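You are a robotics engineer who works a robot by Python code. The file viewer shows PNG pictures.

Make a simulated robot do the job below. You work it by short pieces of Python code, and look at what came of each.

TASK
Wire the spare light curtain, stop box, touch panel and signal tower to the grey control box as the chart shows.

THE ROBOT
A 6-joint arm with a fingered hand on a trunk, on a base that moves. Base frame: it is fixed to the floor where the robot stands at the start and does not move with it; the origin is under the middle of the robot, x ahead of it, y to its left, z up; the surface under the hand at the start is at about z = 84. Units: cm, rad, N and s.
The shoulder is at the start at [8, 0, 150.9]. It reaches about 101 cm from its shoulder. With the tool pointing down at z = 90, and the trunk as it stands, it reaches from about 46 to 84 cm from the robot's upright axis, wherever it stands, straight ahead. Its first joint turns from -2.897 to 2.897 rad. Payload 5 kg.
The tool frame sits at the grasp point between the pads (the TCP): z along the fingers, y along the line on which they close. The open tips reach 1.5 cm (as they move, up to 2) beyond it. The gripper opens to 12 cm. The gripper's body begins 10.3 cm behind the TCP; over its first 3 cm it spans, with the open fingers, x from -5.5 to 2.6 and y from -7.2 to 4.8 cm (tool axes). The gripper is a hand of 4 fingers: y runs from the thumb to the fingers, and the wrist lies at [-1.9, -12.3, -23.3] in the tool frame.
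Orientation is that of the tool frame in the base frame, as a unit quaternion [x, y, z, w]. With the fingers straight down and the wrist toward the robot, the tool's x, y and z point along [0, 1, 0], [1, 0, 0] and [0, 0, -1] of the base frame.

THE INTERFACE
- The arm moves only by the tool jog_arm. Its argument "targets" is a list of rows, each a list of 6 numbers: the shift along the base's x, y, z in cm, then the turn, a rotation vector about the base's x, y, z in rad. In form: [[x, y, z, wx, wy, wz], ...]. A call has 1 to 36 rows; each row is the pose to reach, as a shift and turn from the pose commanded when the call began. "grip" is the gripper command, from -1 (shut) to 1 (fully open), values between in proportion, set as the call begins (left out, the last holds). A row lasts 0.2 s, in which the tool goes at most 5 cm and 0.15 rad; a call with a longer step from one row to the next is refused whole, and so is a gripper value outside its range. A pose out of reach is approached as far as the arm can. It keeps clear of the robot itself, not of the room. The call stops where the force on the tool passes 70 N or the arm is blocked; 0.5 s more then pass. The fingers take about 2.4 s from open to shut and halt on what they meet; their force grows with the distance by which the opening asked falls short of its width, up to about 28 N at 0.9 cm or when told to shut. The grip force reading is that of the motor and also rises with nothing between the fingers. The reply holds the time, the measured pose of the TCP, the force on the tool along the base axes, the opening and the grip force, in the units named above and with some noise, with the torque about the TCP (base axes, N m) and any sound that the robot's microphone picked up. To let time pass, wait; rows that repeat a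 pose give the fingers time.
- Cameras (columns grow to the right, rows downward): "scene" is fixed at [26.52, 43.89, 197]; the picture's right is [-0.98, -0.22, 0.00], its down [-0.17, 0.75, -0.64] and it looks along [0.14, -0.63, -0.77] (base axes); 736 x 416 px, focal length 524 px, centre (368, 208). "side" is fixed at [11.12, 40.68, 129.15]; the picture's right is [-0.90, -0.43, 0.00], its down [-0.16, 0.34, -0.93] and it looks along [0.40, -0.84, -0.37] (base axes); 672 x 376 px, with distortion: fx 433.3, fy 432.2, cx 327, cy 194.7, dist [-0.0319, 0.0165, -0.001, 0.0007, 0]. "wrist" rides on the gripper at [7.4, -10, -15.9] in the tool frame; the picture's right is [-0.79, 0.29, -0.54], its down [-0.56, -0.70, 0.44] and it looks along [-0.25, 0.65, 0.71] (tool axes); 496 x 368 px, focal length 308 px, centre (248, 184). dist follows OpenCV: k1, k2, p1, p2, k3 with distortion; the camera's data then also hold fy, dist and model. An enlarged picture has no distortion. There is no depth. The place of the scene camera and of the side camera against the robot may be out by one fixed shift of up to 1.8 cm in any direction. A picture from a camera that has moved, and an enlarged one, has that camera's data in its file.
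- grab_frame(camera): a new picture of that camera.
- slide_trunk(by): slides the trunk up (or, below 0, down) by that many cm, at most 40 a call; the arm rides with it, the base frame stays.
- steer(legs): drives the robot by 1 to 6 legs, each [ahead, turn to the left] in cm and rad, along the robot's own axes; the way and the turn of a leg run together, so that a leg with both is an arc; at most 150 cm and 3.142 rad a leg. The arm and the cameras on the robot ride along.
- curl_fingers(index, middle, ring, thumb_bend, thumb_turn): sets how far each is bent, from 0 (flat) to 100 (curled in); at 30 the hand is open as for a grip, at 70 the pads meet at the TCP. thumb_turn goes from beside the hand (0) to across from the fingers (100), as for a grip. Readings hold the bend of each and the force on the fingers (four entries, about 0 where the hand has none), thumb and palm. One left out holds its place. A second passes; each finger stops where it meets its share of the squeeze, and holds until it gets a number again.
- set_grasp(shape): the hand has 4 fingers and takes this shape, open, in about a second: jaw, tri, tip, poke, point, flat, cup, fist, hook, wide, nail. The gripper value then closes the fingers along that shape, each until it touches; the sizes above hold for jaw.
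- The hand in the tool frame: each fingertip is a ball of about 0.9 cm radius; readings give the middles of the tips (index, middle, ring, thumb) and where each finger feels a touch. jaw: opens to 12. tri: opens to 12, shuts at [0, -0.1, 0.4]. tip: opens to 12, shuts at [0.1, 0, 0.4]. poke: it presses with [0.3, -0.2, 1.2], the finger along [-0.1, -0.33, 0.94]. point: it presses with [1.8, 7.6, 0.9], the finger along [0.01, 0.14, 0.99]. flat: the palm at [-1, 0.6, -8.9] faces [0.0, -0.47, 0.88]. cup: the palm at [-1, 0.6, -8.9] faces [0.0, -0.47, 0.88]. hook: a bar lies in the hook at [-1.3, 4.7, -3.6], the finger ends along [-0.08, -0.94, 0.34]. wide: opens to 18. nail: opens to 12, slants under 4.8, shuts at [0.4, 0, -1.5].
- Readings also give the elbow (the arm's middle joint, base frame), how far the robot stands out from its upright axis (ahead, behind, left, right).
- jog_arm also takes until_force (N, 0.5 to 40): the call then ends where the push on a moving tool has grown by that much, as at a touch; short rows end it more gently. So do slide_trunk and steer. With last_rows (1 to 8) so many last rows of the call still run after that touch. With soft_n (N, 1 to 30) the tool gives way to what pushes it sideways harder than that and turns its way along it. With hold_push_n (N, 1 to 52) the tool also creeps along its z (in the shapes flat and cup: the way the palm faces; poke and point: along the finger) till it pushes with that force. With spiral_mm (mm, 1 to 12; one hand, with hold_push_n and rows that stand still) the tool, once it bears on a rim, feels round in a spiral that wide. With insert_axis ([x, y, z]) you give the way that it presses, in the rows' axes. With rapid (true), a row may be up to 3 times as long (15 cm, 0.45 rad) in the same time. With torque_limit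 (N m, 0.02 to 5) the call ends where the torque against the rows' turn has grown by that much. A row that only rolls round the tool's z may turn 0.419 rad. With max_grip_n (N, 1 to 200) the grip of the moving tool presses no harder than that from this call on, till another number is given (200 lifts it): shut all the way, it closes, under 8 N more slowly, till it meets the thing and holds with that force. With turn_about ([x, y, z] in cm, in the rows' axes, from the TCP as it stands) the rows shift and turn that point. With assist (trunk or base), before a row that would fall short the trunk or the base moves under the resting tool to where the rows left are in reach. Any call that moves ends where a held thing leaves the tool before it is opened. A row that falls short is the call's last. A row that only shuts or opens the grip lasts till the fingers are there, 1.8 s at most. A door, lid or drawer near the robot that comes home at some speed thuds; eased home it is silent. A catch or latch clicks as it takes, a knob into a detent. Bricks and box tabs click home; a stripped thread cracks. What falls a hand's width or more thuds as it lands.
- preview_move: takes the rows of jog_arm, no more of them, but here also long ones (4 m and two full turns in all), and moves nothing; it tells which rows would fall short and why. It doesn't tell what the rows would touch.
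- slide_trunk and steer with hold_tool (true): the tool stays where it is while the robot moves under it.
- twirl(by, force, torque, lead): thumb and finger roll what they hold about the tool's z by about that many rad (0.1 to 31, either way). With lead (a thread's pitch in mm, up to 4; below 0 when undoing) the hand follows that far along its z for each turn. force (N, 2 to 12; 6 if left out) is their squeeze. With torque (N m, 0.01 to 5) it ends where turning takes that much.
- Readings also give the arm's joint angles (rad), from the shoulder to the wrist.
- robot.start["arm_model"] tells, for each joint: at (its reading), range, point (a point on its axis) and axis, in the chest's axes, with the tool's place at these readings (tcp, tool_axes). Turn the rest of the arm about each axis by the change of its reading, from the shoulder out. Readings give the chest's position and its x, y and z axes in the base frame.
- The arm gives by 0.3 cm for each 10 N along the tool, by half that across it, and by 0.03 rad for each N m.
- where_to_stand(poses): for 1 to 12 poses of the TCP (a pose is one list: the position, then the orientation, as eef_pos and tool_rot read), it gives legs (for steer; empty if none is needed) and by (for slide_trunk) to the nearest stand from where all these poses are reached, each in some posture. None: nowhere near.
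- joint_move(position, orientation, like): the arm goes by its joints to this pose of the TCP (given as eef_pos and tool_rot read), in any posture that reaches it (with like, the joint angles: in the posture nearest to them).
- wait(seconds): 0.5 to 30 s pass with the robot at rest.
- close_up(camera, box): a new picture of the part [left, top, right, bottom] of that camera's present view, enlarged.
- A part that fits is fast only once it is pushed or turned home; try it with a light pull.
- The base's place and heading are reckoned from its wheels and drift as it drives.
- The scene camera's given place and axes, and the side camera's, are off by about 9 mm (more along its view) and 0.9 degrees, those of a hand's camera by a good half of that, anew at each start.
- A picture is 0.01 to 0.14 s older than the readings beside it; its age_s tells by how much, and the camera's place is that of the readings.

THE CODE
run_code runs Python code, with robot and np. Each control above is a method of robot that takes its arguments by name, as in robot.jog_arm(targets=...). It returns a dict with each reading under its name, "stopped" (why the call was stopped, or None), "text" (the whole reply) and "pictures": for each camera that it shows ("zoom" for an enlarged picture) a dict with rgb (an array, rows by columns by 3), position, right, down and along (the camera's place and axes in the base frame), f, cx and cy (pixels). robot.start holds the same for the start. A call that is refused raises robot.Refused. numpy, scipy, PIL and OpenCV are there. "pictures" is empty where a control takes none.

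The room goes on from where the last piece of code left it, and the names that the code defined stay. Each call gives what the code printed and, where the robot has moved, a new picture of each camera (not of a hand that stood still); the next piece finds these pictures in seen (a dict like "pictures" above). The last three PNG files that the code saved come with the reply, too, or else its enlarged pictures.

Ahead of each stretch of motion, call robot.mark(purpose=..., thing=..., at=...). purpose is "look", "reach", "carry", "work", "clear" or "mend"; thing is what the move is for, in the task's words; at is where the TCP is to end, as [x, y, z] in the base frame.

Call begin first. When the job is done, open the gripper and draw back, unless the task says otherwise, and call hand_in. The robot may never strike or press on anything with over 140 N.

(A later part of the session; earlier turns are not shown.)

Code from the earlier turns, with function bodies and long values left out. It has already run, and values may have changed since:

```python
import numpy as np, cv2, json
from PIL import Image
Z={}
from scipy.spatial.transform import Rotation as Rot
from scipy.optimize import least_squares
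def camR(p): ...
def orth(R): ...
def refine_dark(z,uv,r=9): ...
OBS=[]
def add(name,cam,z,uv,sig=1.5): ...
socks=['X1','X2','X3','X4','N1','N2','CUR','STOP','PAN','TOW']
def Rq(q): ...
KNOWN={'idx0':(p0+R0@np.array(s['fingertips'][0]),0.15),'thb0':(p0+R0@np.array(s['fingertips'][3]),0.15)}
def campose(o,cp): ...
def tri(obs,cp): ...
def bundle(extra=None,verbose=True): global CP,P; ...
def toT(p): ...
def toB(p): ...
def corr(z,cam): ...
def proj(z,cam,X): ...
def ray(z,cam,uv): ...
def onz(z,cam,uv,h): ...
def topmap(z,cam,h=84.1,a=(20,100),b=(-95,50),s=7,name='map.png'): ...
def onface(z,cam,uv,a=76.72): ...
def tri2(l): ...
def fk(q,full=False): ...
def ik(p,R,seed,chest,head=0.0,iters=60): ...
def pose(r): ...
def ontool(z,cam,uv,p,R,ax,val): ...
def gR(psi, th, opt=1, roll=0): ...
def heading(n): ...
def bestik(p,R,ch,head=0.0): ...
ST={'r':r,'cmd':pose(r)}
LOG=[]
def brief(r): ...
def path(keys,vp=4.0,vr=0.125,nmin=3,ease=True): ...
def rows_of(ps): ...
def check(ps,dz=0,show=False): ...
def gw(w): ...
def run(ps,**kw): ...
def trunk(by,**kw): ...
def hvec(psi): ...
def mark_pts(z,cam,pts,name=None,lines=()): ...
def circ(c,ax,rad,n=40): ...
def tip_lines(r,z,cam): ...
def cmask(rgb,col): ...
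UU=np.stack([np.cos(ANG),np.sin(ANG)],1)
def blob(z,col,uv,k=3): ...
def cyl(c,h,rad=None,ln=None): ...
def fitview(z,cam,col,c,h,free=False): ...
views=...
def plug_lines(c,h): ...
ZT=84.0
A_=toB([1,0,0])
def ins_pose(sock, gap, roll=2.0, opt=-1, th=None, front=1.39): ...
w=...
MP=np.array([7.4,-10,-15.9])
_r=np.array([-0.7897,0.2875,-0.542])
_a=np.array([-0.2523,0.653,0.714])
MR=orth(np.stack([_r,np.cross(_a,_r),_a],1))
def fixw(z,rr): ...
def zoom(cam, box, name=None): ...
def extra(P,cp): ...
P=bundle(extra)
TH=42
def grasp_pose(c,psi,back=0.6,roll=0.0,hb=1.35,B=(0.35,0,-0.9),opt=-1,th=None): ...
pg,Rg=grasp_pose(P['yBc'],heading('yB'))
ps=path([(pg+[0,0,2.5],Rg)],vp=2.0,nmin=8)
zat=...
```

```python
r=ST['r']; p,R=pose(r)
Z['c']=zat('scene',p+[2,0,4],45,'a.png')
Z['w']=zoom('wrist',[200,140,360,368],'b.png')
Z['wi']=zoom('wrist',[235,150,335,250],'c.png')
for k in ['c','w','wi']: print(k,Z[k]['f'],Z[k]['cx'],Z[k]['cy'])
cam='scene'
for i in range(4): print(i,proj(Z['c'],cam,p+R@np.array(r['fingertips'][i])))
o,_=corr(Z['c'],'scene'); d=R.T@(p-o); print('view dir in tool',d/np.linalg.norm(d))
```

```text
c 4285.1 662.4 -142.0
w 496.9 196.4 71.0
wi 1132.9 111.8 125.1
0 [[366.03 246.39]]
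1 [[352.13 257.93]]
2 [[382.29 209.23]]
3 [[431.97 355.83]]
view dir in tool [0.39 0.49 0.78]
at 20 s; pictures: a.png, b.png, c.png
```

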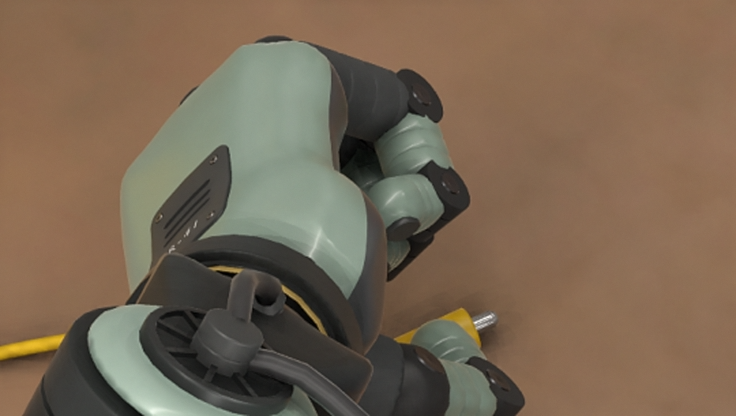

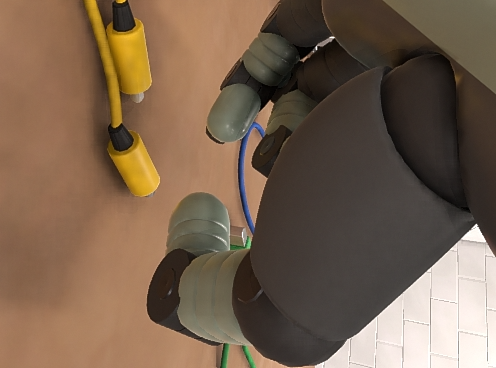

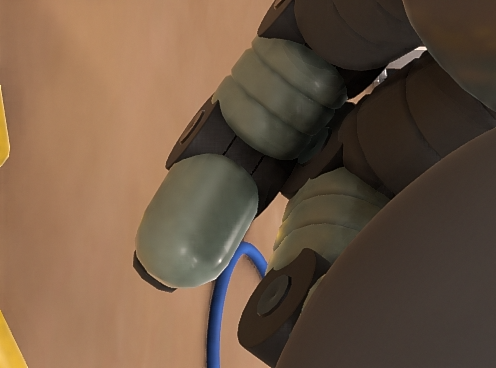

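```python
for n,uv,x in [('ringPIP',(423,97),-4.5),('ringDIP',(450,187),-4.3),('thumbIP',(503,394),-0.6),('thumbMCP',(423,362),-0.8)]:
    print(n,ontool(Z['c'],'scene',uv,p,R,0,x))
for n,uv,x in [('thumbIP',(167,288),1.35),('thumbMCP',(252,295),1.6)]:
    print(n,ontool(Z['w'],'wrist',uv,p,R,0,x))
for n,uv,x in [('idxDIP',(194,126),1.45),('idxPIP',(278,2),1.9),('midDIP',(274,295),-0.2),('idxball',(185,240),0.4),('nailL',(135,257),0.9),('nailR',(174,290),-0.1)]:
    print(n,ontool(Z['wi'],'wrist',uv,p,R,0,x))
for th in (0,5,10):
  for dz in (0,-4,-8,-12):
    ch=np.array([0,0,150.96+dz]); out=[]
    for n in ['yA2','yB','rA','rB','CUR','STOP','X2','X3']:
        if n in socks: pp=P[n]-toB([1.8,0,0.8]); RR=gR(0,th,1)
        else: pp=P[n+'c']+[0,0,-0.8]; RR=gR(heading(n),th,1)
        q,e=bestik(pp,RR,ch); out.append('%s %.1f(j4 %.2f j6 %.2f j7 %.2f)'%(n,e,q[3],q[5],q[6]))
    print(th,dz,' '.join(out))
```

```text
ringPIP [-4.5   3.5  -2.76]
ringDIP [-4.3  -0.33 -4.12]
thumbIP [-0.6  -4.66 -0.92]
thumbMCP [-0.8  -4.17 -4.62]
thumbIP [ 1.35 -5.63 -3.11]
thumbMCP [ 1.6  -6.48 -7.44]
idxDIP [ 1.45  2.98 -2.76]
idxPIP [ 1.9   3.88 -5.25]
midDIP [-0.2  -0.05 -3.88]
idxball [ 0.4   1.7  -1.66]
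nailL [ 0.9   1.27 -1.01]
nailR [-0.1   1.29 -0.84]
0 0 yA2 1.1(j4 0.44 j6 -1.79 j7 -2.76) yB 0.0(j4 0.62 j6 -1.90 j7 -2.88) rA 0.0(j4 1.34 j6 -1.97 j7 -2.23) rB 0.0(j4 1.44 j6 -1.95 j7 -2.13) CUR 6.0(j4 0.20 j6 -1.38 j7 2.14) STOP 2.5(j4 0.43 j6 -1.40 j7 1.89) X2 2.3(j4 0.42 j6 -1.21 j7 1.64) X3 2.7(j4 0.49 j6 -1.18 j7 1.57)
0 -4 yA2 0.0(j4 0.55 j6 -1.90 j7 -2.73) yB 2.5(j4 0.85 j6 -2.01 j7 -2.85) rA 2.9(j4 1.47 j6 -2.01 j7 -2.17) rB 1.7(j4 1.56 j6 -2.01 j7 -2.06) CUR 4.8(j4 0.35 j6 -1.56 j7 2.07) STOP 0.6(j4 0.09 j6 -1.30 j7 1.99) X2 0.4(j4 0.14 j6 -1.14 j7 1.73) X3 1.1(j4 0.43 j6 -1.22 j7 1.56)
0 -8 yA2 2.7(j4 0.79 j6 -2.01 j7 -2.68) yB 8.3(j4 1.02 j6 -2.01 j7 -2.82) rA 7.2(j4 1.58 j6 -2.01 j7 -2.10) rB 5.8(j4 1.67 j6 -2.01 j7 -1.99) CUR 2.7(j4 0.49 j6 -1.63 j7 2.01) STOP 0.0(j4 0.57 j6 -1.56 j7 1.80) X2 0.0(j4 0.61 j6 -1.38 j7 1.53) X3 0.0(j4 0.49 j6 -1.30 j7 1.51)
0 -12 yA2 8.2(j4 0.95 j6 -2.01 j7 -2.63) yB 13.9(j4 1.16 j6 -2.01 j7 -2.79) rA 11.6(j4 1.69 j6 -2.01 j7 -2.01) rB 10.0(j4 1.78 j6 -2.01 j7 -1.90) CUR 1.5(j4 0.47 j6 -1.69 j7 1.98) STOP 0.0(j4 0.77 j6 -1.69 j7 1.70) X2 0.0(j4 0.79 j6 -1.50 j7 1.44) X3 0.0(j4 0.72 j6 -1.43 j7 1.41)
5 0 yA2 1.9(j4 0.06 j6 -1.61 j7 -2.73) yB 0.0(j4 0.53 j6 -1.86 j7 -2.83) rA 0.0(j4 1.27 j6 -2.00 j7 -2.18) rB 0.0(j4 1.37 j6 -1.98 j7 -2.08) CUR 4.9(j4 0.20 j6 -1.34 j7 2.21) STOP 1.0(j4 0.44 j6 -1.34 j7 1.96) X2 0.8(j4 0.42 j6 -1.13 j7 1.71) X3 1.5(j4 0.45 j6 -1.10 j7 1.64)
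5 -4 yA2 0.0(j4 0.38 j6 -1.83 j7 -2.69) yB 2.0(j4 0.80 j6 -2.01 j7 -2.80) rA 4.0(j4 1.41 j6 -2.01 j7 -2.12) rB 3.0(j4 1.50 j6 -2.01 j7 -2.01) CUR 3.0(j4 0.46 j6 -1.53 j7 2.10) STOP 0.0(j4 0.54 j6 -1.43 j7 1.91) X2 0.0(j4 0.57 j6 -1.24 j7 1.63) X3 0.0(j4 0.44 j6 -1.15 j7 1.62)
5 -8 yA2 2.0(j4 0.71 j6 -2.01 j7 -2.64) yB 8.1(j4 0.98 j6 -2.01 j7 -2.78) rA 8.4(j4 1.52 j6 -2.01 j7 -2.05) rB 7.3(j4 1.62 j6 -2.01 j7 -1.94) CUR 1.6(j4 0.38 j6 -1.56 j7 2.10) STOP 0.0(j4 0.77 j6 -1.57 j7 1.80) X2 0.0(j4 0.79 j6 -1.38 j7 1.53) X3 0.0(j4 0.72 j6 -1.31 j7 1.49)
5 -12 yA2 7.9(j4 0.89 j6 -2.01 j7 -2.60) yB 13.8(j4 1.12 j6 -2.01 j7 -2.76) rA 13.0(j4 1.63 j6 -2.01 j7 -1.97) rB 11.6(j4 1.72 j6 -2.01 j7 -1.85) CUR 0.0(j4 0.23 j6 -1.54 j7 2.12) STOP 0.0(j4 0.92 j6 -1.67 j7 1.72) X2 0.0(j4 0.94 j6 -1.48 j7 1.45) X3 0.0(j4 0.88 j6 -1.42 j7 1.41)
10 0 yA2 2.7(j4 0.03 j6 -1.62 j7 -2.66) yB 0.0(j4 0.36 j6 -1.79 j7 -2.77) rA 0.3(j4 1.19 j6 -2.01 j7 -2.13) rB 0.0(j4 1.30 j6 -2.00 j7 -2.03) CUR 3.5(j4 0.47 j6 -1.43 j7 2.19) STOP 0.0(j4 0.40 j6 -1.26 j7 2.06) X2 0.0(j4 0.46 j6 -1.07 j7 1.77) X3 0.1(j4 0.21 j6 -0.93 j7 1.82)
10 -4 yA2 0.7(j4 0.31 j6 -1.82 j7 -2.63) yB 1.3(j4 0.73 j6 -2.01 j7 -2.75) rA 4.9(j4 1.34 j6 -2.01 j7 -2.07) rB 4.2(j4 1.43 j6 -2.01 j7 -1.96) CUR 2.0(j4 0.03 j6 -1.30 j7 2.31) STOP 0.0(j4 0.72 j6 -1.43 j7 1.91) X2 0.0(j4 0.75 j6 -1.23 j7 1.63) X3 0.0(j4 0.67 j6 -1.16 j7 1.60)
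10 -8 yA2 0.7(j4 0.59 j6 -2.01 j7 -2.60) yB 7.7(j4 0.92 j6 -2.01 j7 -2.74) rA 9.6(j4 1.46 j6 -2.01 j7 -2.01) rB 8.6(j4 1.55 j6 -2.01 j7 -1.89) CUR 0.1(j4 0.21 j6 -1.42 j7 2.23) STOP 0.0(j4 0.90 j6 -1.55 j7 1.82) X2 0.0(j4 0.92 j6 -1.35 j7 1.54) X3 0.0(j4 0.86 j6 -1.28 j7 1.50)
10 -12 yA2 7.3(j4 0.80 j6 -2.01 j7 -2.57) yB 13.6(j4 1.08 j6 -2.01 j7 -2.73) rA 14.3(j4 1.57 j6 -2.01 j7 -1.93) rB 13.1(j4 1.66 j6 -2.01 j7 -1.81) CUR 0.0(j4 0.61 j6 -1.64 j7 2.07) STOP 0.0(j4 1.03 j6 -1.65 j7 1.75) X2 0.0(j4 1.05 j6 -1.45 j7 1.47) X3 0.0(j4 1.00 j6 -1.39 j7 1.43)
at 20 s; pictures: none, as the robot has not moved
```

```python
TH=0
BN=np.array([0.37,-0.1,-1.6])
def nail_pose(c,psi,back=0.65,hb=1.15,roll=0.0):
    return grasp_pose(c,psi,back=back,roll=roll,hb=hb,B=BN,opt=1,th=0)
psi=heading('yB'); pg,Rg=nail_pose(P['yBc'],psi)
robot.mark(purpose='reach',thing='yellow lead',at=pg.tolist())
p0,R0=ST['cmd']
ST['cmd']=(p0+[0,0,11.5],R0)
keys=[(pg+[0,0,10],gR(psi+60,25,-1)),(pg+[0,0,6],gR(psi+120,8,-1)),(pg+[0,0,2.2],Rg)]
save=ST['r']; 
ps=path(keys,vr=0.135); w=check(ps,dz=11.5,show=True)
ST['cmd']=(p0,R0)
if w<0.3:
    trunk(11.5)
    ps=path(keys,vr=0.135); print(robot.preview_move(targets=rows_of(ps))['text'])
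```

```text
[53.56 -2.85 98.66] [ 0.14  0.1   0.    1.79 -0.9  -1.61  0.21] 0.0
[53.62 -2.69 98.11] [ 0.16  0.06  0.    1.84 -0.83 -1.54  0.15] 0.0
[53.69 -2.47 97.4 ] [ 0.19  0.01  0.    1.9  -0.74 -1.44  0.05] 0.0
[53.76 -2.27 96.7 ] [ 0.23 -0.04  0.    1.95 -0.62 -1.35 -0.07] 0.0
[53.82 -2.09 96.03] [ 0.29 -0.08  0.    1.98 -0.49 -1.26 -0.2 ] 0.0
[53.88 -1.94 95.38] [ 0.36 -0.11  0.    2.   -0.33 -1.18 -0.37] 0.0
[53.92 -1.82 94.75] [ 0.43 -0.12  0.    2.01 -0.16 -1.13 -0.56] 0.01
[53.94 -1.74 94.15] [ 0.51 -0.13  0.    2.01  0.04 -1.11 -0.76] 0.01
[53.95 -1.72 93.57] [ 0.59 -0.12  0.    1.98  0.22 -1.13 -0.97] 0.01
[53.95 -1.72 93.02] [ 0.65 -0.09  0.    1.95  0.35 -1.21 -1.15] 0.01
[53.95 -1.72 92.5 ] [ 0.7  -0.05  0.    1.9   0.45 -1.31 -1.29] 0.0
[53.95 -1.72 92.  ] [ 0.74  0.    0.    1.84  0.53 -1.41 -1.42] 0.0
[53.95 -1.72 91.52] [ 0.76  0.05  0.    1.78  0.58 -1.5  -1.53] 0.0
[53.95 -1.72 91.05] [ 0.78  0.11  0.    1.7   0.62 -1.6  -1.64] 0.0
[53.95 -1.72 90.58] [ 0.78  0.17  0.    1.61  0.65 -1.68 -1.74] 0.0
[53.95 -1.72 90.11] [ 0.78  0.23  0.    1.52  0.66 -1.76 -1.84] 0.0
[53.95 -1.72 89.64] [ 0.78  0.29  0.    1.41  0.66 -1.83 -1.93] 0.0
[53.95 -1.72 89.15] [ 0.76  0.34  0.    1.33  0.63 -1.88 -2.04] 0.0
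[53.95 -1.72 88.67] [ 0.73  0.38  0.    1.25  0.58 -1.92 -2.15] 0.0
[53.95 -1.72 88.19] [ 0.71  0.42  0.    1.17  0.53 -1.96 -2.27] 0.0
[53.95 -1.72 87.71] [ 0.68  0.47  0.    1.09  0.47 -1.99 -2.38] 0.0
[53.95 -1.72 87.23] [ 0.65  0.51  0.    1.01  0.41 -2.   -2.5 ] 0.0
[53.95 -1.72 86.75] [ 0.62  0.54  0.    0.92  0.34 -2.01 -2.61] 0.12
[53.95 -1.72 86.27] [ 0.59  0.58  0.    0.85  0.26 -2.01 -2.72] 0.09
[53.95 -1.72 85.92] [ 0.57  0.61  0.    0.79  0.21 -2.   -2.81] 0.0
[53.95 -1.72 85.75] [ 0.56  0.62  0.    0.76  0.18 -2.   -2.85] 0.0
rows 26 ik worst 0.12 q end [ 0.56  0.62  0.    0.76  0.18 -2.   -2.85] min [ 0.14 -0.13  0.    0.76 -0.9  -2.01 -2.85] max [ 0.78  0.62  0.    2.01  0.66 -1.11  0.21]
t 21.7 stop None | T [53.67 -2.87 99.08] F(T) [ 0.22 -0.01 -0.9 ] M(T) [ 0.02  0.01 -0.04] w 2.47 gf 0.1
   tips [0.38, 2.06, -1.54] [0.31, -2.17, -1.69] ff [0.0, 0.0, 0.0, 0.0, 0.0, 0.1] q [0.136, 0.119, 0.0, 1.777, -0.923, -1.639, 0.239] chest z 150.3 sound None
every row is in reach
fingertips at the last pose, as now bent (base frame): [[46.8, -22.2, 87.2], [49.6, -23.0, 91.3], [51.5, -21.9, 92.2], [49.8, -25.3, 87.4]]
at 22 s; pictures: scene, wrist, side
```

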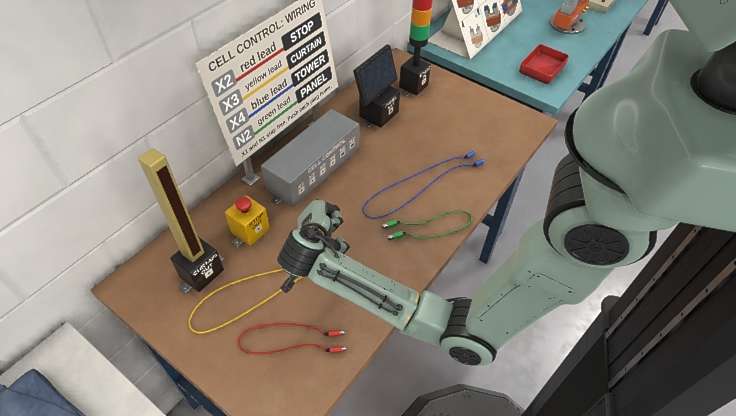

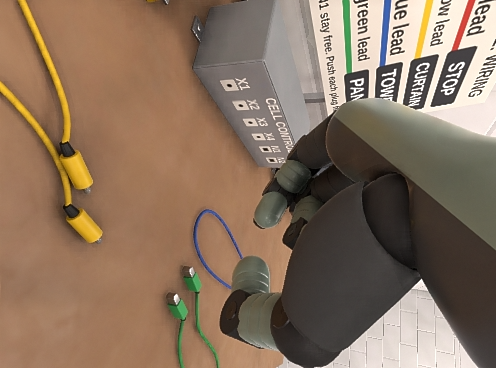

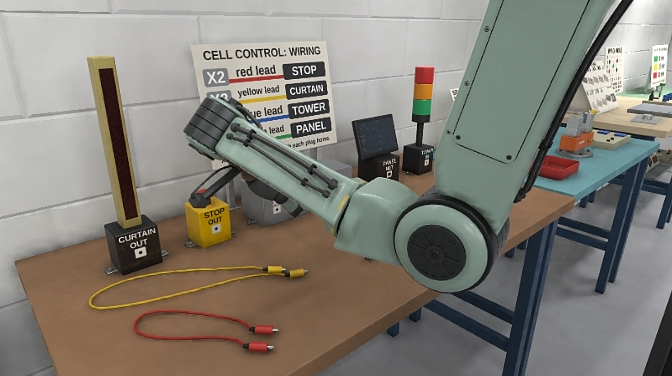

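```python
def addsock(names,cam='wrist',w=28,sig=None):
    z0=fixw(dict(robot.grab_frame(camera=cam)['pictures'][cam]),ST['r']) if cam=='wrist' else robot.start['pictures'][cam]
    for n in names:
        u=proj(z0,cam,P[n])[0]
        z=zoom(cam,[max(u[0]-42,0),max(u[1]-31,0),min(u[0]+42,496),min(u[1]+31,368)]); u=proj(z,cam,P[n])[0]
        g=cv2.GaussianBlur(z['rgb'].astype(np.float32).mean(2),(0,0),2); x0,y0=int(u[0])-14,int(u[1])-14
        y,x=np.unravel_index(np.argmin(g[y0:y0+29,x0:x0+29]),(29,29))
        u2=refine_dark(z,(x0+x,y0+y),r=w//2); print(n,np.round(u2,1),u,'off cm',np.linalg.norm(u-u2)/z['f']*np.linalg.norm(P[n]-z['position']))
        add(n,cam,z,u2,0.0015*z['f'])
addsock(['X1','X2','X3','X4'])
z=zoom('wrist',[40,135,160,255])
for n,c_,ps_ in (('yBc',P['yBc'],heading('yB')),):
    sup,pts=blob(z,'y',proj(z,'wrist',c_)[0],k=15); uv=pts.mean(0); print(uv,proj(z,'wrist',c_))
mark_pts(z,'wrist',[],'a.png',plug_lines(P['yBc'],hvec(heading('yB')))+plug_lines(P['yA2c'],hvec(-131)))
P=bundle(extra)
for n in socks+['yBc','yA2c']: print(n,toT(P[n]))
psi=heading('yB'); pg,Rg=nail_pose(P['yBc'],psi)
keys=[(pg+[0,0,10],gR(psi+60,25,-1)),(pg+[0,0,5.5],gR(psi+120,8,-1)),(pg+[0,0,1.9],Rg)]
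ps=path(keys,vr=0.135)
if check(ps)<0.3:
    r=run(ps)
    Z['w']=zoom('wrist',[170,170,350,330]); im=mark_pts(Z['w'],'wrist',[],None,plug_lines(P['yBc'],hvec(heading('yB')))+tip_lines(r,Z['w'],'wrist')); Image.fromarray(np.hstack([Z['w']['rgb'],im])).save('b.png')
    Z['s']=zat('side',P['yBc']+[0,0,2],45); mark_pts(Z['s'],'side',[],'c.png',tip_lines(r,Z['s'],'side'))
```

```text
X1 [254.2 177.3] [247.86 184.06] off cm 0.2203313811319468
X2 [255.  178.8] [247.82 184.23] off cm 0.23113843312232876
X3 [255.4 179.5] [247.72 183.91] off cm 0.24377055553816343
X4 [256.  180.8] [248.23 184.19] off cm 0.25035701965720697
[204.48 282.33] [[196.09 282.74]]
scene [ 0.66  0.1  -0.61] [-0.92  0.01 -1.24]
side [ 0.12 -0.95 -0.61] [0.7  0.27 0.18]
wrist [-0.12  0.13 -0.07] [ 0.26  0.06 -0.12]
cost 23.715075588856752 102
X1 [ 76.46 -14.13  88.  ]
X2 [ 76.47 -18.62  88.  ]
X3 [ 76.5  -23.12  88.  ]
X4 [ 76.52 -27.61  88.  ]
N1 [ 76.52 -32.11  88.  ]
N2 [ 76.56 -36.61  88.  ]
CUR [76.3  19.57 88.  ]
STOP [76.37  2.61 87.99]
PAN [ 76.64 -56.36  88.  ]
TOW [ 76.74 -75.39  88.  ]
yBc [53.64 -2.7  84.68]
yA2c [57.6  -0.25 84.69]
rows 26 ik worst 0.01 q end [ 0.55  0.62  0.    0.75  0.18 -1.99 -2.85] min [ 0.14 -0.13  0.    0.75 -0.9  -2.   -2.85] max [ 0.78  0.62  0.    2.02  0.66 -1.11  0.21]
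t 27.2 stop None | T [53.76 -1.78 85.32] F(T) [ 0.04 -0.09 -0.3 ] M(T) [-0.01 -0.03  0.01] w 2.47 gf 0.0
   tips [0.38, 2.06, -1.54] [0.31, -2.17, -1.69] ff [0.0, 0.1, 0.0, 0.0, 0.1, 0.0] q [0.555, 0.616, 0.0, 0.75, 0.175, -1.991, -2.855] chest z 150.3 sound None
at 27 s; pictures: scene, wrist, side, a.png, b.png, c.png
```

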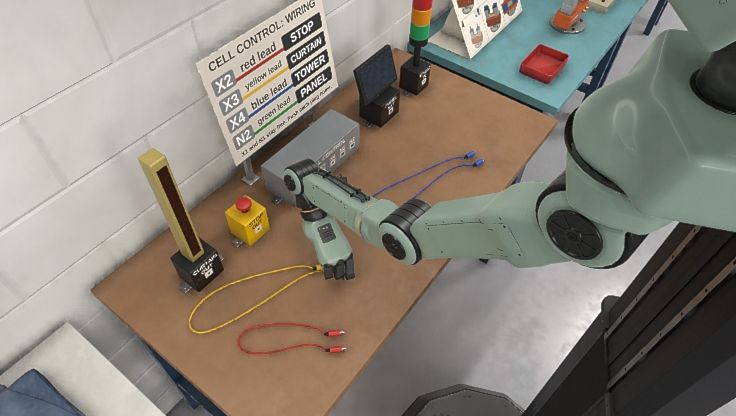

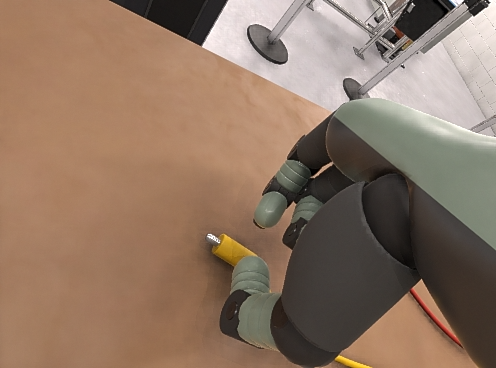

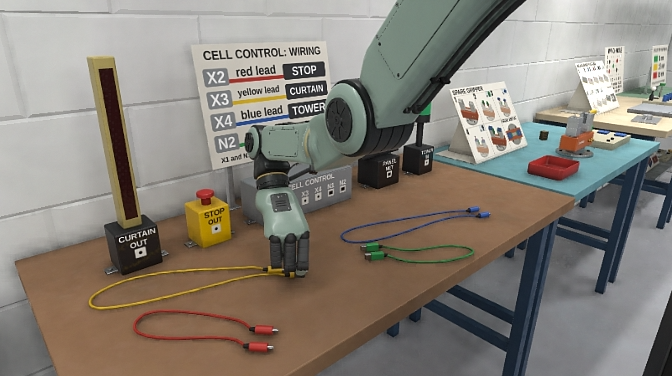

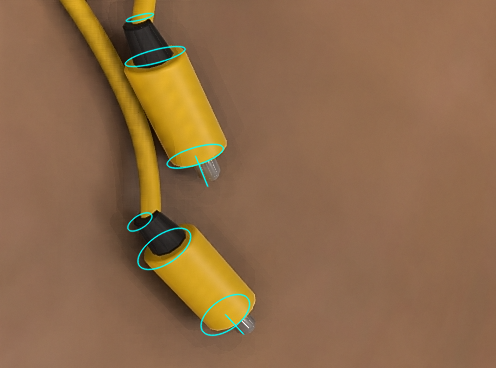

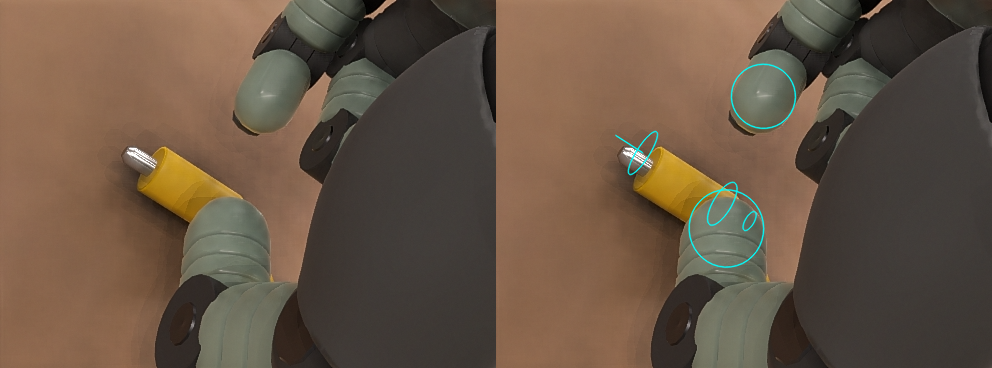

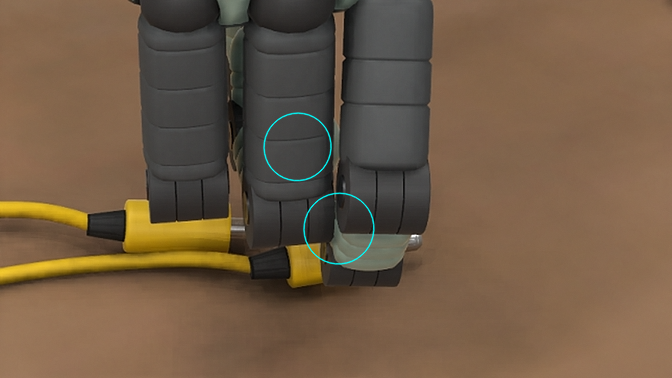

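```python
r=ST['r']; p,R=pose(r)
def addtip(tag,rr,i,cam,z,uv,sig=2.0,sp=0.1):
    p,R=pose(rr); KNOWN[tag]=(p+R@np.array(rr['fingertips'][i]),sp); add(tag,cam,z,uv,sig)
addtip('idx1',LOG[1],0,'wrist',Z['w1_pl'],(366.5,75))
addtip('idx2',r,0,'wrist',Z['w'],(262,104))
addtip('thb2',r,3,'wrist',Z['w'],(229,236),3)
add('yBf','wrist',Z['w'],(152,168),1.5)
add('yBt','wrist',Z['w'],(124,154),2)
add('yBt','side',Z['s'],(422,241),3)
_extra=extra
def extra2(P,cp):
    h=hvec(-114.6)
    return np.r_[_extra(P,cp),(P['yBf']-P['yBc']-1.39*h)/0.03]
add('yBf','scene',Z['c_yg'],(238.5,334),2)
P=bundle(extra2)
for n in socks+['yBc','yA2c','rAc','rBc']: print(n,toT(P[n]))
im=mark_pts(Z['w'],'wrist',[],'a.png',plug_lines(P['yBc'],hvec(heading('yB')))+tip_lines(r,Z['w'],'wrist'))
mark_pts(Z['s'],'side',[],'b.png',plug_lines(P['yBc'],hvec(heading('yB')))+tip_lines(r,Z['s'],'side'))
Z['c']=zat('scene',P['yBc']+[0,0,3],40); mark_pts(Z['c'],'scene',[],'c.png',plug_lines(P['yBc'],hvec(heading('yB')))+tip_lines(r,Z['c'],'scene'))
print(heading('yB'),R.T@(P['yBc']-p))
```

```text
scene [ 0.15  0.14 -0.75] [-0.91  0.13 -1.16]
side [-0.31 -0.98 -0.67] [0.71 0.4  0.22]
wrist [-0.12 -0.14 -0.09] [ 0.15  0.1  -0.09]
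cost 27.852476672580128 109
X1 [ 76.63 -14.03  88.04]
X2 [ 76.64 -18.52  88.05]
X3 [ 76.66 -23.02  88.05]
X4 [ 76.66 -27.52  88.05]
N1 [ 76.65 -32.02  88.04]
N2 [ 76.67 -36.53  88.04]
CUR [76.54 19.7  88.04]
STOP [76.58  2.73 88.04]
PAN [ 76.73 -56.31  88.04]
TOW [ 76.78 -75.36  88.04]
yBc [53.86 -2.56 84.71]
yA2c [57.78 -0.09 84.72]
rAc [43.47 12.   84.71]
rBc [40.65 14.88 84.71]
-113.39347465526858 [ 0.68 -0.4   0.61]
at 27 s; pictures: a.png, b.png, c.png
```

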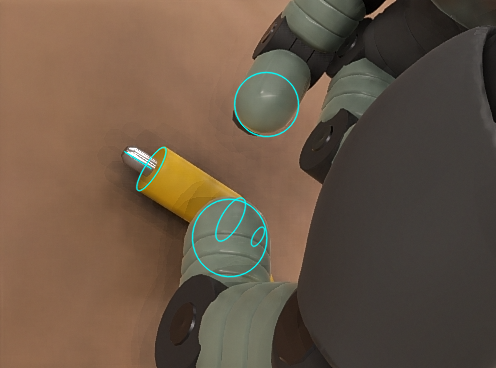

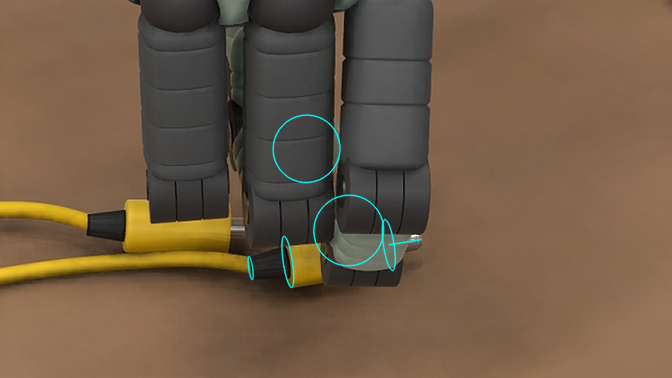

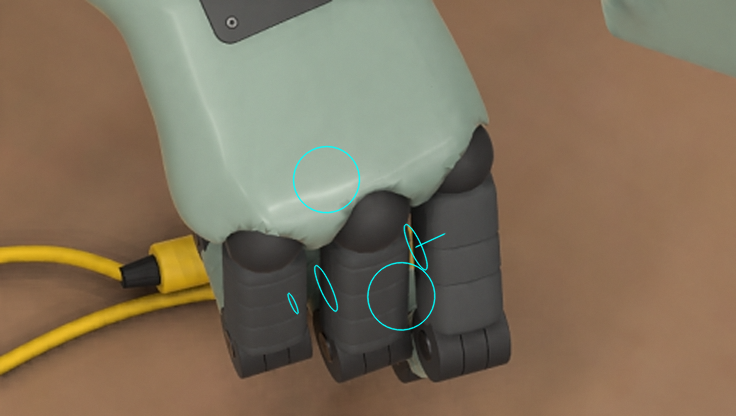

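```python
BN=np.array([0.36,-0.05,-1.6])
psi=-114.3; pg,Rg=nail_pose(P['yBc'],psi,back=0.7)
robot.mark(purpose='reach',thing='yellow lead',at=pg.tolist())
ps=[(pg+[0,0,d],Rg) for d in (1.2,0.7,0.4,0.2,0.0,-0.15,-0.3,-0.45)]
r=run(ps,until_force=3.0); print(r.get('touch'))
p,R=pose(r)
for i in (0,3): print(toT(p+R@np.array(r['fingertips'][i])))
Z['w']=zoom('wrist',[170,170,350,330]); mark_pts(Z['w'],'wrist',[],'a.png',plug_lines(P['yBc'],hvec(psi))+tip_lines(r,Z['w'],'wrist'));
```

```text
t 29.3 stop stopped in row 8: the force on the tool changed by as much as was asked; the commanded pose now lies on the row's line, as far along as the tool got | T [54.01 -1.47 83.41] F(T) [0.59 1.14 2.9 ] M(T) [-0.03  0.03 -0.03] w 2.4 gf 0.1
   tips [0.38, 2.06, -1.54] [0.31, -2.17, -1.69] ff [1.8, 0.1, 0.1, 0.0, 0.1, 0.0] q [0.557, 0.67, 0.0, 0.588, 0.178, -1.881, -2.857] chest z 150.3 sound None
[[0.89, 1.6, -0.54], None, None, None]
[51.98 -0.97 84.95]
[55.87 -2.64 85.1 ]
at 29 s; pictures: scene, wrist, side, a.png
```

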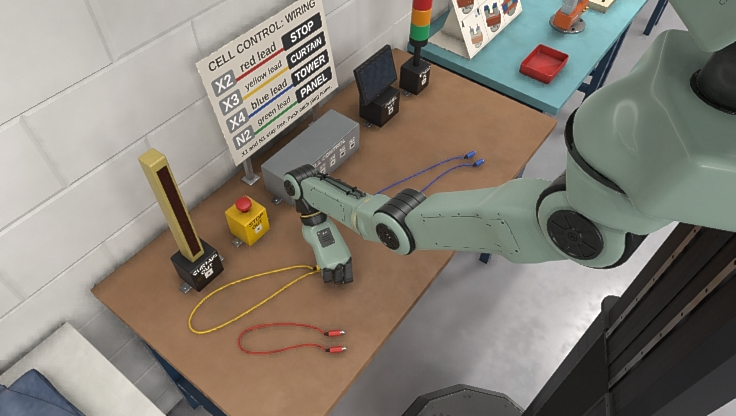

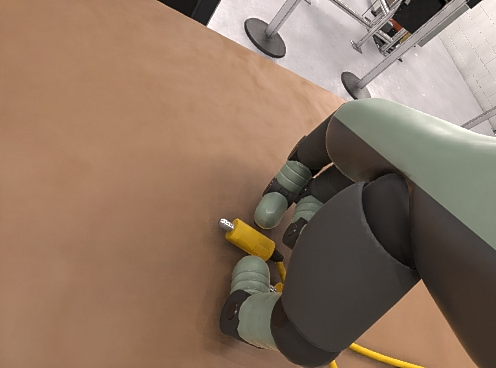

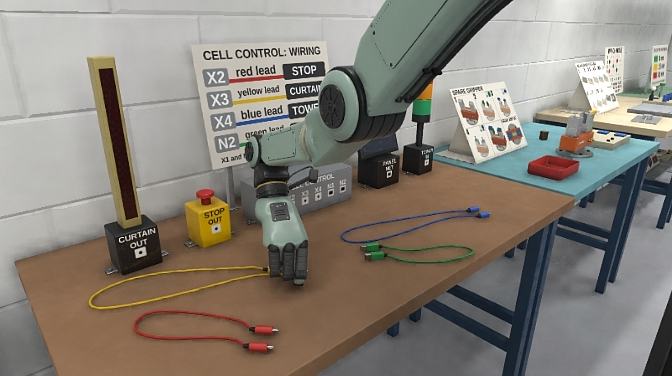

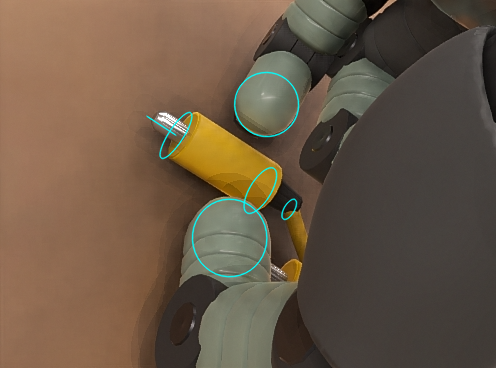

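```python
def fit_on_table(z,cam,col,c0,psi0,k=9,zc=84.7):
    sup,pts=blob(z,col,proj(z,cam,c0)[0],k=k)
    f=lambda x:(proj(z,cam,cyl(np.array([x[0],x[1],zc]),hvec(x[2]*20)))@UU.T).max(0)-sup
    s=least_squares(f,[c0[0],c0[1],psi0/20],loss='soft_l1')
    return np.array([s.x[0],s.x[1],zc]),s.x[2]*20,np.sqrt(np.mean(s.fun**2))
c,ps_,e=fit_on_table(Z['w'],'wrist','y',P['yBc'],psi); print(toT(c),ps_,e,R.T@(c-p))
dx=np.clip((R.T@(c-p))[0]-(0.36+0.7),-0.3,0.3); print(dx)
p0,R0=ST['cmd']
ps=[(p0+R0[:,0]*dx,R0)]*4
r=run(ps,grip=-1,max_grip_n=5,hold_push_n=3); print(r['text'])
p,R=pose(r)
Z['w']=zoom('wrist',[190,190,330,300]); mark_pts(Z['w'],'wrist',[],'a.png',plug_lines(c,hvec(psi))+tip_lines(r,Z['w'],'wrist'));
```

```text
[53.77 -2.33 84.7 ] -111.70771190083016 1.4714826248453745 [ 0.89 -0.13 -1.29]
-0.17122175455081268
t 30.6 stop None | T [54.2  -1.37 83.3 ] F(T) [ 0.24 -0.55  0.8 ] M(T) [-0.    0.01 -0.03] w 1.15 gf 5.4
   tips [0.49, 1.25, -1.61] [0.34, -1.69, -1.64] ff [3.8, 0.0, 0.0, 0.1, 2.5, 0.0] q [0.555, 0.674, 0.0, 0.576, 0.18, -1.873, -2.855] chest z 150.3 sound None
time: 30.6
eef_pos: [48.95, -23.3, 83.3]
tool_rot: [-0.357, 0.934, 0.0, -0.001]
force: [0.0, -0.6, 0.8]
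mean force: [-0.04, 0.18, 1.37]
moment: [0.0, 0.01, -0.03]
gripper_width: 1.15
grasp_force: 5.4
shape: nail
bend: [74.0, 95.0, 97.0, 48.0, 100.0]
finger forces: [3.8, 0.0, 0.0, 0.1, 2.5, 0.0]
fingertips: [[0.49, 1.25, -1.61], [-1.04, -0.45, -5.91], [-3.28, -0.8, -6.93], [0.34, -1.69, -1.64]]
touch: [[0.65, 0.89, -1.17], -, -, [0.28, -0.82, -1.5]]
joint angles: [0.555, 0.674, 0.0, 0.576, 0.18, -1.873, -2.855]
elbow: [32.25, -15.12, 120.83]
joints allow a turn about the tool's z of: [5.76, -0.175]
trunk travel left (down, up): [-78.3, 5.7]
robot x, y, heading: [0.18, 0.12, 0.0]
stands out: [65.1, 29.6, 33.8, 38.9]
chest position: [-0.12, -0.13, 150.3]
chest axes: [[1.0, 0.0, -0.0001], [0.0, 1.0, 0.0001], [0.0001, -0.0001, 1.0]]
at 31 s; pictures: scene, wrist, side, a.png
```

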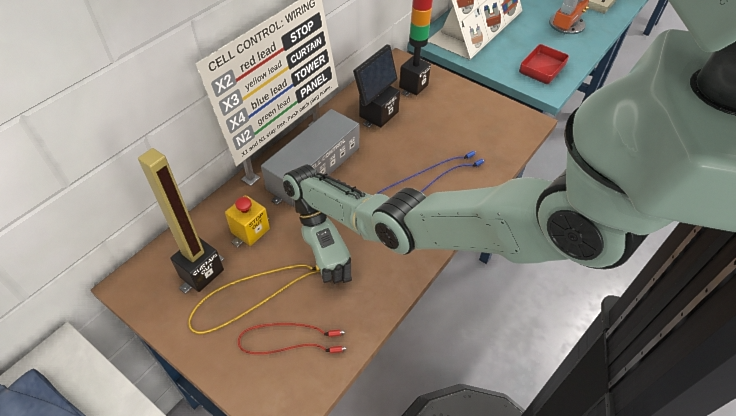

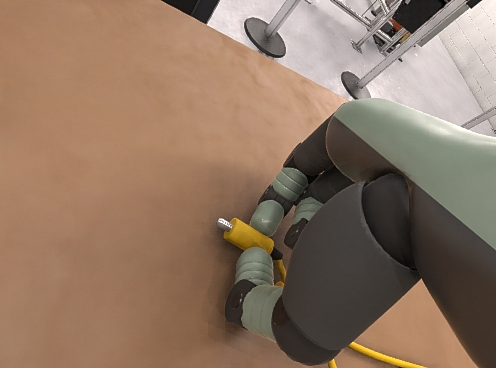

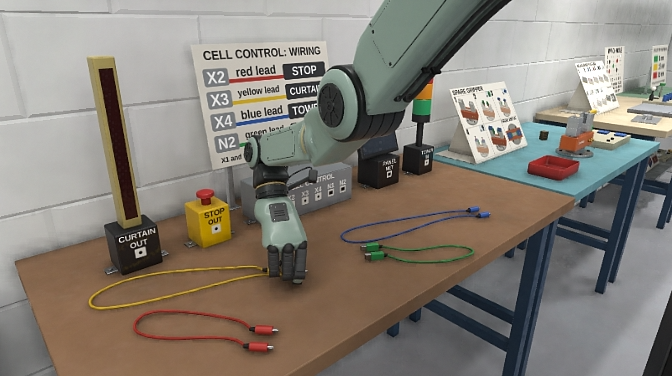

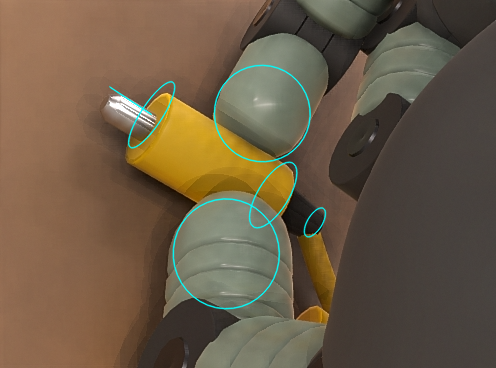

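```python
def fit_in_hand(z,col,c0,h0,k=9,fixy=None,prior=0.3):
    # plug body pose in the tool frame from the hand camera; y from the fingertips
    p,R=pose(ST['r']); ft=np.array(ST['r']['fingertips']); y=(ft[0,1]+ft[3,1])/2 if fixy is None else fixy
    sup,pts=blob(z,col,proj(z,'wrist',p+R@c0)[0],k=k)
    def g(x): return np.array([x[0],y,x[1]]),Rot.from_rotvec([0,x[2],x[3]]).apply(h0)
    def f(x):
        c,h=g(x); return np.r_[(proj(z,'wrist',cyl(p+R@c,R@h))@UU.T).max(0)-sup,x[2]/prior*3,x[3]/0.05*3]
    s=least_squares(f,[c0[0],c0[2],0,0],loss='cauchy')
    c,h=g(s.x); return c,h,np.median(np.abs(s.fun))
X_=np.array([1.,0,0])
print('on table',fit_in_hand(Z['w'],'y',np.array([1.0,-0.2,-1.35]),X_))
robot.mark(purpose='carry',thing='yellow lead',at=(P['CUR']-2.4*A_+[0,0,-1.35]).tolist())
p0,R0=ST['cmd']
r=run([(p0+[0,0,d],R0) for d in (0.6,1.3,2.0)]); print(r.get('touch'))
p,R=pose(r)
Z['w']=zoom('wrist',[190,190,330,300])
c,h,e=fit_in_hand(Z['w'],'y',np.array([1.0,-0.2,-1.35]),X_); print(c,h,e)
mark_pts(Z['w'],'wrist',[],'a.png',plug_lines(p+R@c,R@h)+tip_lines(r,Z['w'],'wrist'));
```

```text
on table (array([ 1.06, -0.22, -1.42]), array([ 0.99, -0.12, -0.11]), np.float64(0.588708849813889))
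t 31.7 stop None | T [53.97 -1.53 85.28] F(T) [-0.65  0.48  0.6 ] M(T) [-0.02 -0.02  0.01] w 0.95 gf 4.9
   tips [0.62, 1.19, -1.48] [0.3, -1.61, -1.67] ff [3.2, 0.1, 0.1, 0.1, 3.1, 0.0] q [0.553, 0.625, 0.0, 0.733, 0.187, -1.979, -2.834] chest z 150.3 sound None
[[0.59, 0.47, -1.43], None, None, [0.37, -0.83, -1.38]]
[ 1.06 -0.21 -1.3 ] [ 0.99 -0.12 -0.09] 0.5904288489885801
at 32 s; pictures: scene, wrist, side, a.png
```

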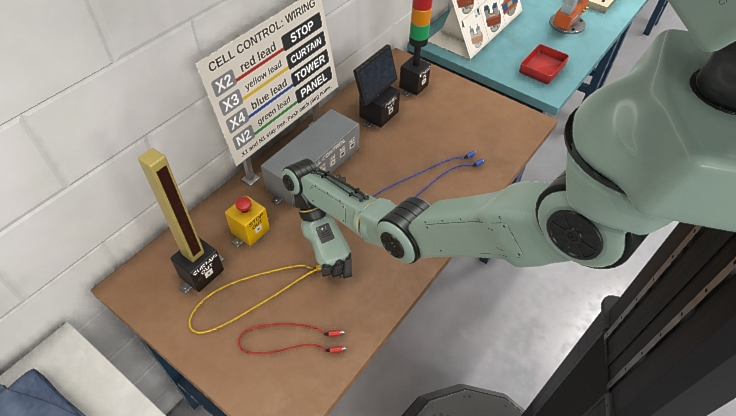

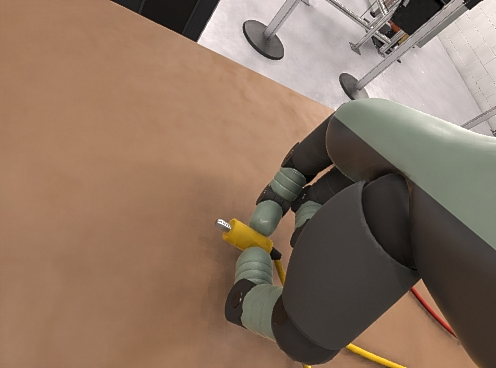

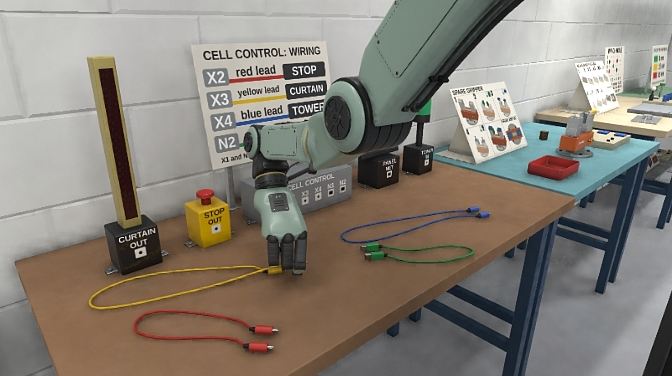

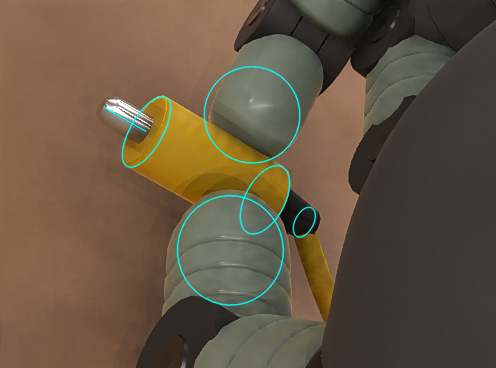

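```python
HP={'c':np.array([1.06,-0.21,-1.3]),'h':np.array([1.0,-0.06,-0.02])}; HP['h']/=np.linalg.norm(HP['h'])
def ins_pose(sock,gap,roll=0.0,front=1.39,n=None):
    n=A_ if n is None else n
    R=gR(0,0,1,roll); hw=R@HP['h']; ax=np.cross(hw,n)
    R=Rot.from_rotvec(ax/max(np.linalg.norm(ax),1e-9)*np.arcsin(np.linalg.norm(ax))).as_matrix()@R
    return sock-(gap+front)*n-R@HP['c'],R
for s_ in ['CUR','STOP','X2','X3']:
  for roll in (-15,0,15,25):
    pp,RR=ins_pose(P[s_],-0.5,roll); out=[]
    for dz in (0,-6,-12,-18,-24):
        q,e=ik(pp,RR,[0.3,0.6,0,0.9,-0.6,-1.4,1.7],np.array([0,0,150.96+dz]),iters=200); out.append('%d: %.1f(j4 %.2f j6 %.2f)'%(dz,e,q[3],q[5]))
    print(s_,roll,' '.join(out))
```

```text
CUR -15 0: 11.3(j4 0.33 j6 -1.69) -6: 8.7(j4 0.33 j6 -1.75) -12: 6.2(j4 0.37 j6 -1.82) -18: 4.2(j4 0.03 j6 -1.74) -24: 2.5(j4 0.06 j6 -1.81)
CUR 0 0: 7.7(j4 0.33 j6 -1.54) -6: 5.1(j4 0.33 j6 -1.61) -12: 2.6(j4 0.45 j6 -1.73) -18: 0.9(j4 0.03 j6 -1.61) -24: 0.0(j4 0.49 j6 -1.89)
CUR 15 0: 4.8(j4 0.33 j6 -1.42) -6: 2.3(j4 0.33 j6 -1.49) -12: 0.0(j4 0.30 j6 -1.55) -18: 0.0(j4 0.67 j6 -1.82) -24: 0.0(j4 0.82 j6 -1.97)
CUR 25 0: 3.5(j4 0.33 j6 -1.35) -6: 0.8(j4 0.41 j6 -1.46) -12: 0.0(j4 0.61 j6 -1.65) -18: 0.0(j4 0.81 j6 -1.84) -24: 0.0(j4 0.93 j6 -1.98)
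STOP -15 0: 6.6(j4 0.33 j6 -1.53) -6: 3.7(j4 0.33 j6 -1.59) -12: 1.0(j4 0.39 j6 -1.66) -18: 0.0(j4 0.60 j6 -1.79) -24: 0.0(j4 0.81 j6 -1.91)
STOP 0 0: 3.8(j4 0.33 j6 -1.41) -6: 1.1(j4 0.33 j6 -1.48) -12: 0.0(j4 0.63 j6 -1.68) -18: 0.0(j4 0.85 j6 -1.84) -24: 0.0(j4 0.98 j6 -1.96)
STOP 15 0: 2.1(j4 0.33 j6 -1.33) -6: 0.0(j4 0.51 j6 -1.49) -12: 0.0(j4 0.80 j6 -1.71) -18: 0.0(j4 0.96 j6 -1.87) -24: 0.0(j4 1.07 j6 -2.00)
STOP 25 0: 1.6(j4 0.33 j6 -1.29) -6: 0.0(j4 0.59 j6 -1.51) -12: 0.0(j4 0.84 j6 -1.72) -18: 0.0(j4 0.99 j6 -1.88) -24: 0.1(j4 1.09 j6 -2.01)
X2 -15 0: 5.1(j4 0.33 j6 -1.29) -6: 2.2(j4 0.33 j6 -1.35) -12: 0.0(j4 0.49 j6 -1.46) -18: 0.0(j4 0.80 j6 -1.60) -24: 0.0(j4 0.96 j6 -1.71)
X2 0 0: 3.7(j4 0.33 j6 -1.23) -6: 0.8(j4 0.29 j6 -1.28) -12: 0.0(j4 0.66 j6 -1.50) -18: 0.0(j4 0.87 j6 -1.65) -24: 0.0(j4 1.00 j6 -1.78)
X2 15 0: 3.4(j4 0.36 j6 -1.23) -6: 0.7(j4 0.07 j6 -1.16) -12: 0.0(j4 0.64 j6 -1.52) -18: 0.0(j4 0.84 j6 -1.69) -24: 0.0(j4 0.96 j6 -1.83)
X2 25 0: 3.6(j4 0.47 j6 -1.29) -6: 1.4(j4 0.03 j6 -1.15) -12: 0.0(j4 0.53 j6 -1.49) -18: 0.0(j4 0.76 j6 -1.69) -24: 0.0(j4 0.88 j6 -1.84)
X3 -15 0: 5.4(j4 0.33 j6 -1.24) -6: 2.5(j4 0.33 j6 -1.30) -12: 0.0(j4 0.40 j6 -1.38) -18: 0.0(j4 0.75 j6 -1.54) -24: 0.0(j4 0.93 j6 -1.65)
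X3 0 0: 4.4(j4 0.33 j6 -1.19) -6: 1.3(j4 0.46 j6 -1.30) -12: 0.0(j4 0.56 j6 -1.42) -18: 0.0(j4 0.80 j6 -1.59) -24: 0.0(j4 0.94 j6 -1.71)
X3 15 0: 4.2(j4 0.43 j6 -1.23) -6: 1.8(j4 0.03 j6 -1.12) -12: 0.0(j4 0.47 j6 -1.41) -18: 0.0(j4 0.73 j6 -1.62) -24: 0.0(j4 0.87 j6 -1.76)
X3 25 0: 5.2(j4 0.33 j6 -1.22) -6: 2.7(j4 0.05 j6 -1.15) -12: 0.4(j4 0.28 j6 -1.35) -18: 0.0(j4 0.60 j6 -1.60) -24: 0.0(j4 0.76 j6 -1.76)
at 32 s; pictures: none, as the robot has not moved
```

```python
ROLL=15
pi,Ri=ins_pose(P['CUR'],3.0,ROLL)
p0,R0=ST['cmd']
keys=[(toB([53.3,-0.5,89.3]),gR(-114-55,0,1)),(toB([54,4,95.5]),gR(-114-115,0,1)),(toB([58,12,101.5]),gR(-114-175,0,1,5)),(toB([64,17.5,105]),gR(-114-228,0,1,12))]
ps=path(keys,vr=0.135); w=check(ps,show=True)
if w<0.3 and len(ps)<=36:
    r=run(ps); print(r.get('touch'))
    if r['stopped'] is None:
        r=trunk(-16.5)
        if r['stopped'] is None:
            ps=path([(pi,Ri)],vp=2.5); 
            if check(ps)<0.3: r=run(ps); print(r.get('touch'))
def look_hand(col,sock=None,names=('a.png','b.png','c.png')):
    r=ST['r']; p,R=pose(r)
    Z['w']=zoom('wrist',[170,180,320,300])
    c,h=p+R@HP['c'],R@HP['h']; pts=[] if sock is None else [sock]
    im=mark_pts(Z['w'],'wrist',pts,None,plug_lines(c,h)); Image.fromarray(np.hstack([Z['w']['rgb'],im])).save(names[0])
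    Z['s']=zat('side',c,40); mark_pts(Z['s'],'side',pts,names[1],plug_lines(c,h))
    Z['c']=zat('scene',c,40); mark_pts(Z['c'],'scene',pts,names[2],plug_lines(c,h))
look_hand('y',P['CUR'])
```

```text
[54.12 -1.37 85.46] [ 0.56  0.62  0.    0.74  0.21 -1.98 -2.79] 0.0
[53.96 -1.34 85.81] [ 0.58  0.6   0.    0.8   0.26 -1.99 -2.7 ] 0.0
[53.78 -1.28 86.3 ] [ 0.61  0.57  0.    0.87  0.33 -2.   -2.58] 0.0
[53.62 -1.18 86.83] [ 0.63  0.53  0.    0.95  0.39 -2.   -2.45] 0.0
[53.49 -1.05 87.38] [ 0.65  0.49  0.    1.03  0.45 -1.99 -2.33] 0.0
[53.39 -0.89 87.97] [ 0.68  0.46  0.    1.11  0.51 -1.98 -2.2 ] 0.0
[53.33 -0.72 88.57] [ 0.69  0.42  0.    1.19  0.56 -1.96 -2.07] 0.0
[53.3  -0.53 89.2 ] [ 0.71  0.38  0.    1.27  0.6  -1.93 -1.94] 0.0
[53.31 -0.28 89.87] [ 0.73  0.34  0.    1.34  0.63 -1.89 -1.82] 0.0
[53.35  0.09 90.6 ] [ 0.73  0.3   0.    1.43  0.65 -1.85 -1.69] 0.0
[53.41  0.58 91.38] [ 0.73  0.26  0.    1.51  0.66 -1.8  -1.56] 0.0
[53.49  1.15 92.18] [ 0.73  0.22  0.    1.59  0.66 -1.75 -1.42] 0.0
[53.59  1.8  93.01] [ 0.72  0.18  0.    1.66  0.64 -1.7  -1.29] 0.0
[53.71  2.49 93.83] [ 0.7   0.14  0.    1.74  0.61 -1.64 -1.15] 0.0
[53.84  3.21 94.65] [ 0.67  0.1   0.    1.81  0.57 -1.59 -1.01] 0.0
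[53.99  3.94 95.44] [ 0.64  0.07  0.    1.87  0.51 -1.53 -0.86] 0.0
[54.2   4.73 96.22] [ 0.6   0.05  0.    1.92  0.43 -1.5  -0.7 ] 0.0
[54.53  5.67 97.02] [ 0.54  0.04  0.    1.96  0.34 -1.47 -0.52] 0.0
[54.97  6.7  97.82] [ 0.48  0.04  0.    1.99  0.23 -1.46 -0.35] 0.0
[55.48  7.78 98.62] [ 0.41  0.05  0.    2.01  0.12 -1.47 -0.17] 0.0
[56.07  8.9  99.4 ] [ 0.34  0.07  0.    2.02  0.01 -1.49  0.01] 0.0
[ 56.69   9.99 100.15] [ 0.28  0.1   0.    2.01 -0.1  -1.53  0.18] 0.0
[ 57.33  11.03 100.84] [ 0.22  0.13  0.    1.99 -0.2  -1.59  0.34] 0.0
[ 57.98  11.97 101.48] [ 0.17  0.17  0.    1.96 -0.29 -1.65  0.48] 0.0
[ 58.65  12.83 102.06] [ 0.13  0.22  0.    1.92 -0.36 -1.71  0.62] 0.0
[ 59.38  13.67 102.62] [ 0.11  0.27  0.    1.87 -0.41 -1.77  0.75] 0.0
[ 60.18  14.48 103.16] [ 0.08  0.32  0.    1.82 -0.45 -1.83  0.87] 0.0
[ 61.04  15.26 103.66] [ 0.07  0.38  0.    1.75 -0.47 -1.89  1.  ] 0.0
[ 61.95  16.02 104.13] [ 0.06  0.43  0.    1.68 -0.49 -1.94  1.13] 0.0
[ 62.91  16.74 104.56] [ 0.05  0.49  0.    1.6  -0.5  -1.99  1.25] 0.0
[ 63.65  17.26 104.87] [ 0.05  0.53  0.    1.54 -0.5  -2.01  1.35] 0.61
[ 64.   17.5 105. ] [ 0.05  0.56  0.    1.51 -0.49 -2.01  1.4 ] 1.17
rows 32 ik worst 1.17 q end [ 0.05  0.56  0.    1.51 -0.49 -2.01  1.4 ] min [ 0.05  0.04  0.    0.74 -0.5  -2.01 -2.79] max [ 0.73  0.62  0.    2.02  0.66 -1.46  1.4 ]
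at 32 s; pictures: a.png, b.png, c.png
```

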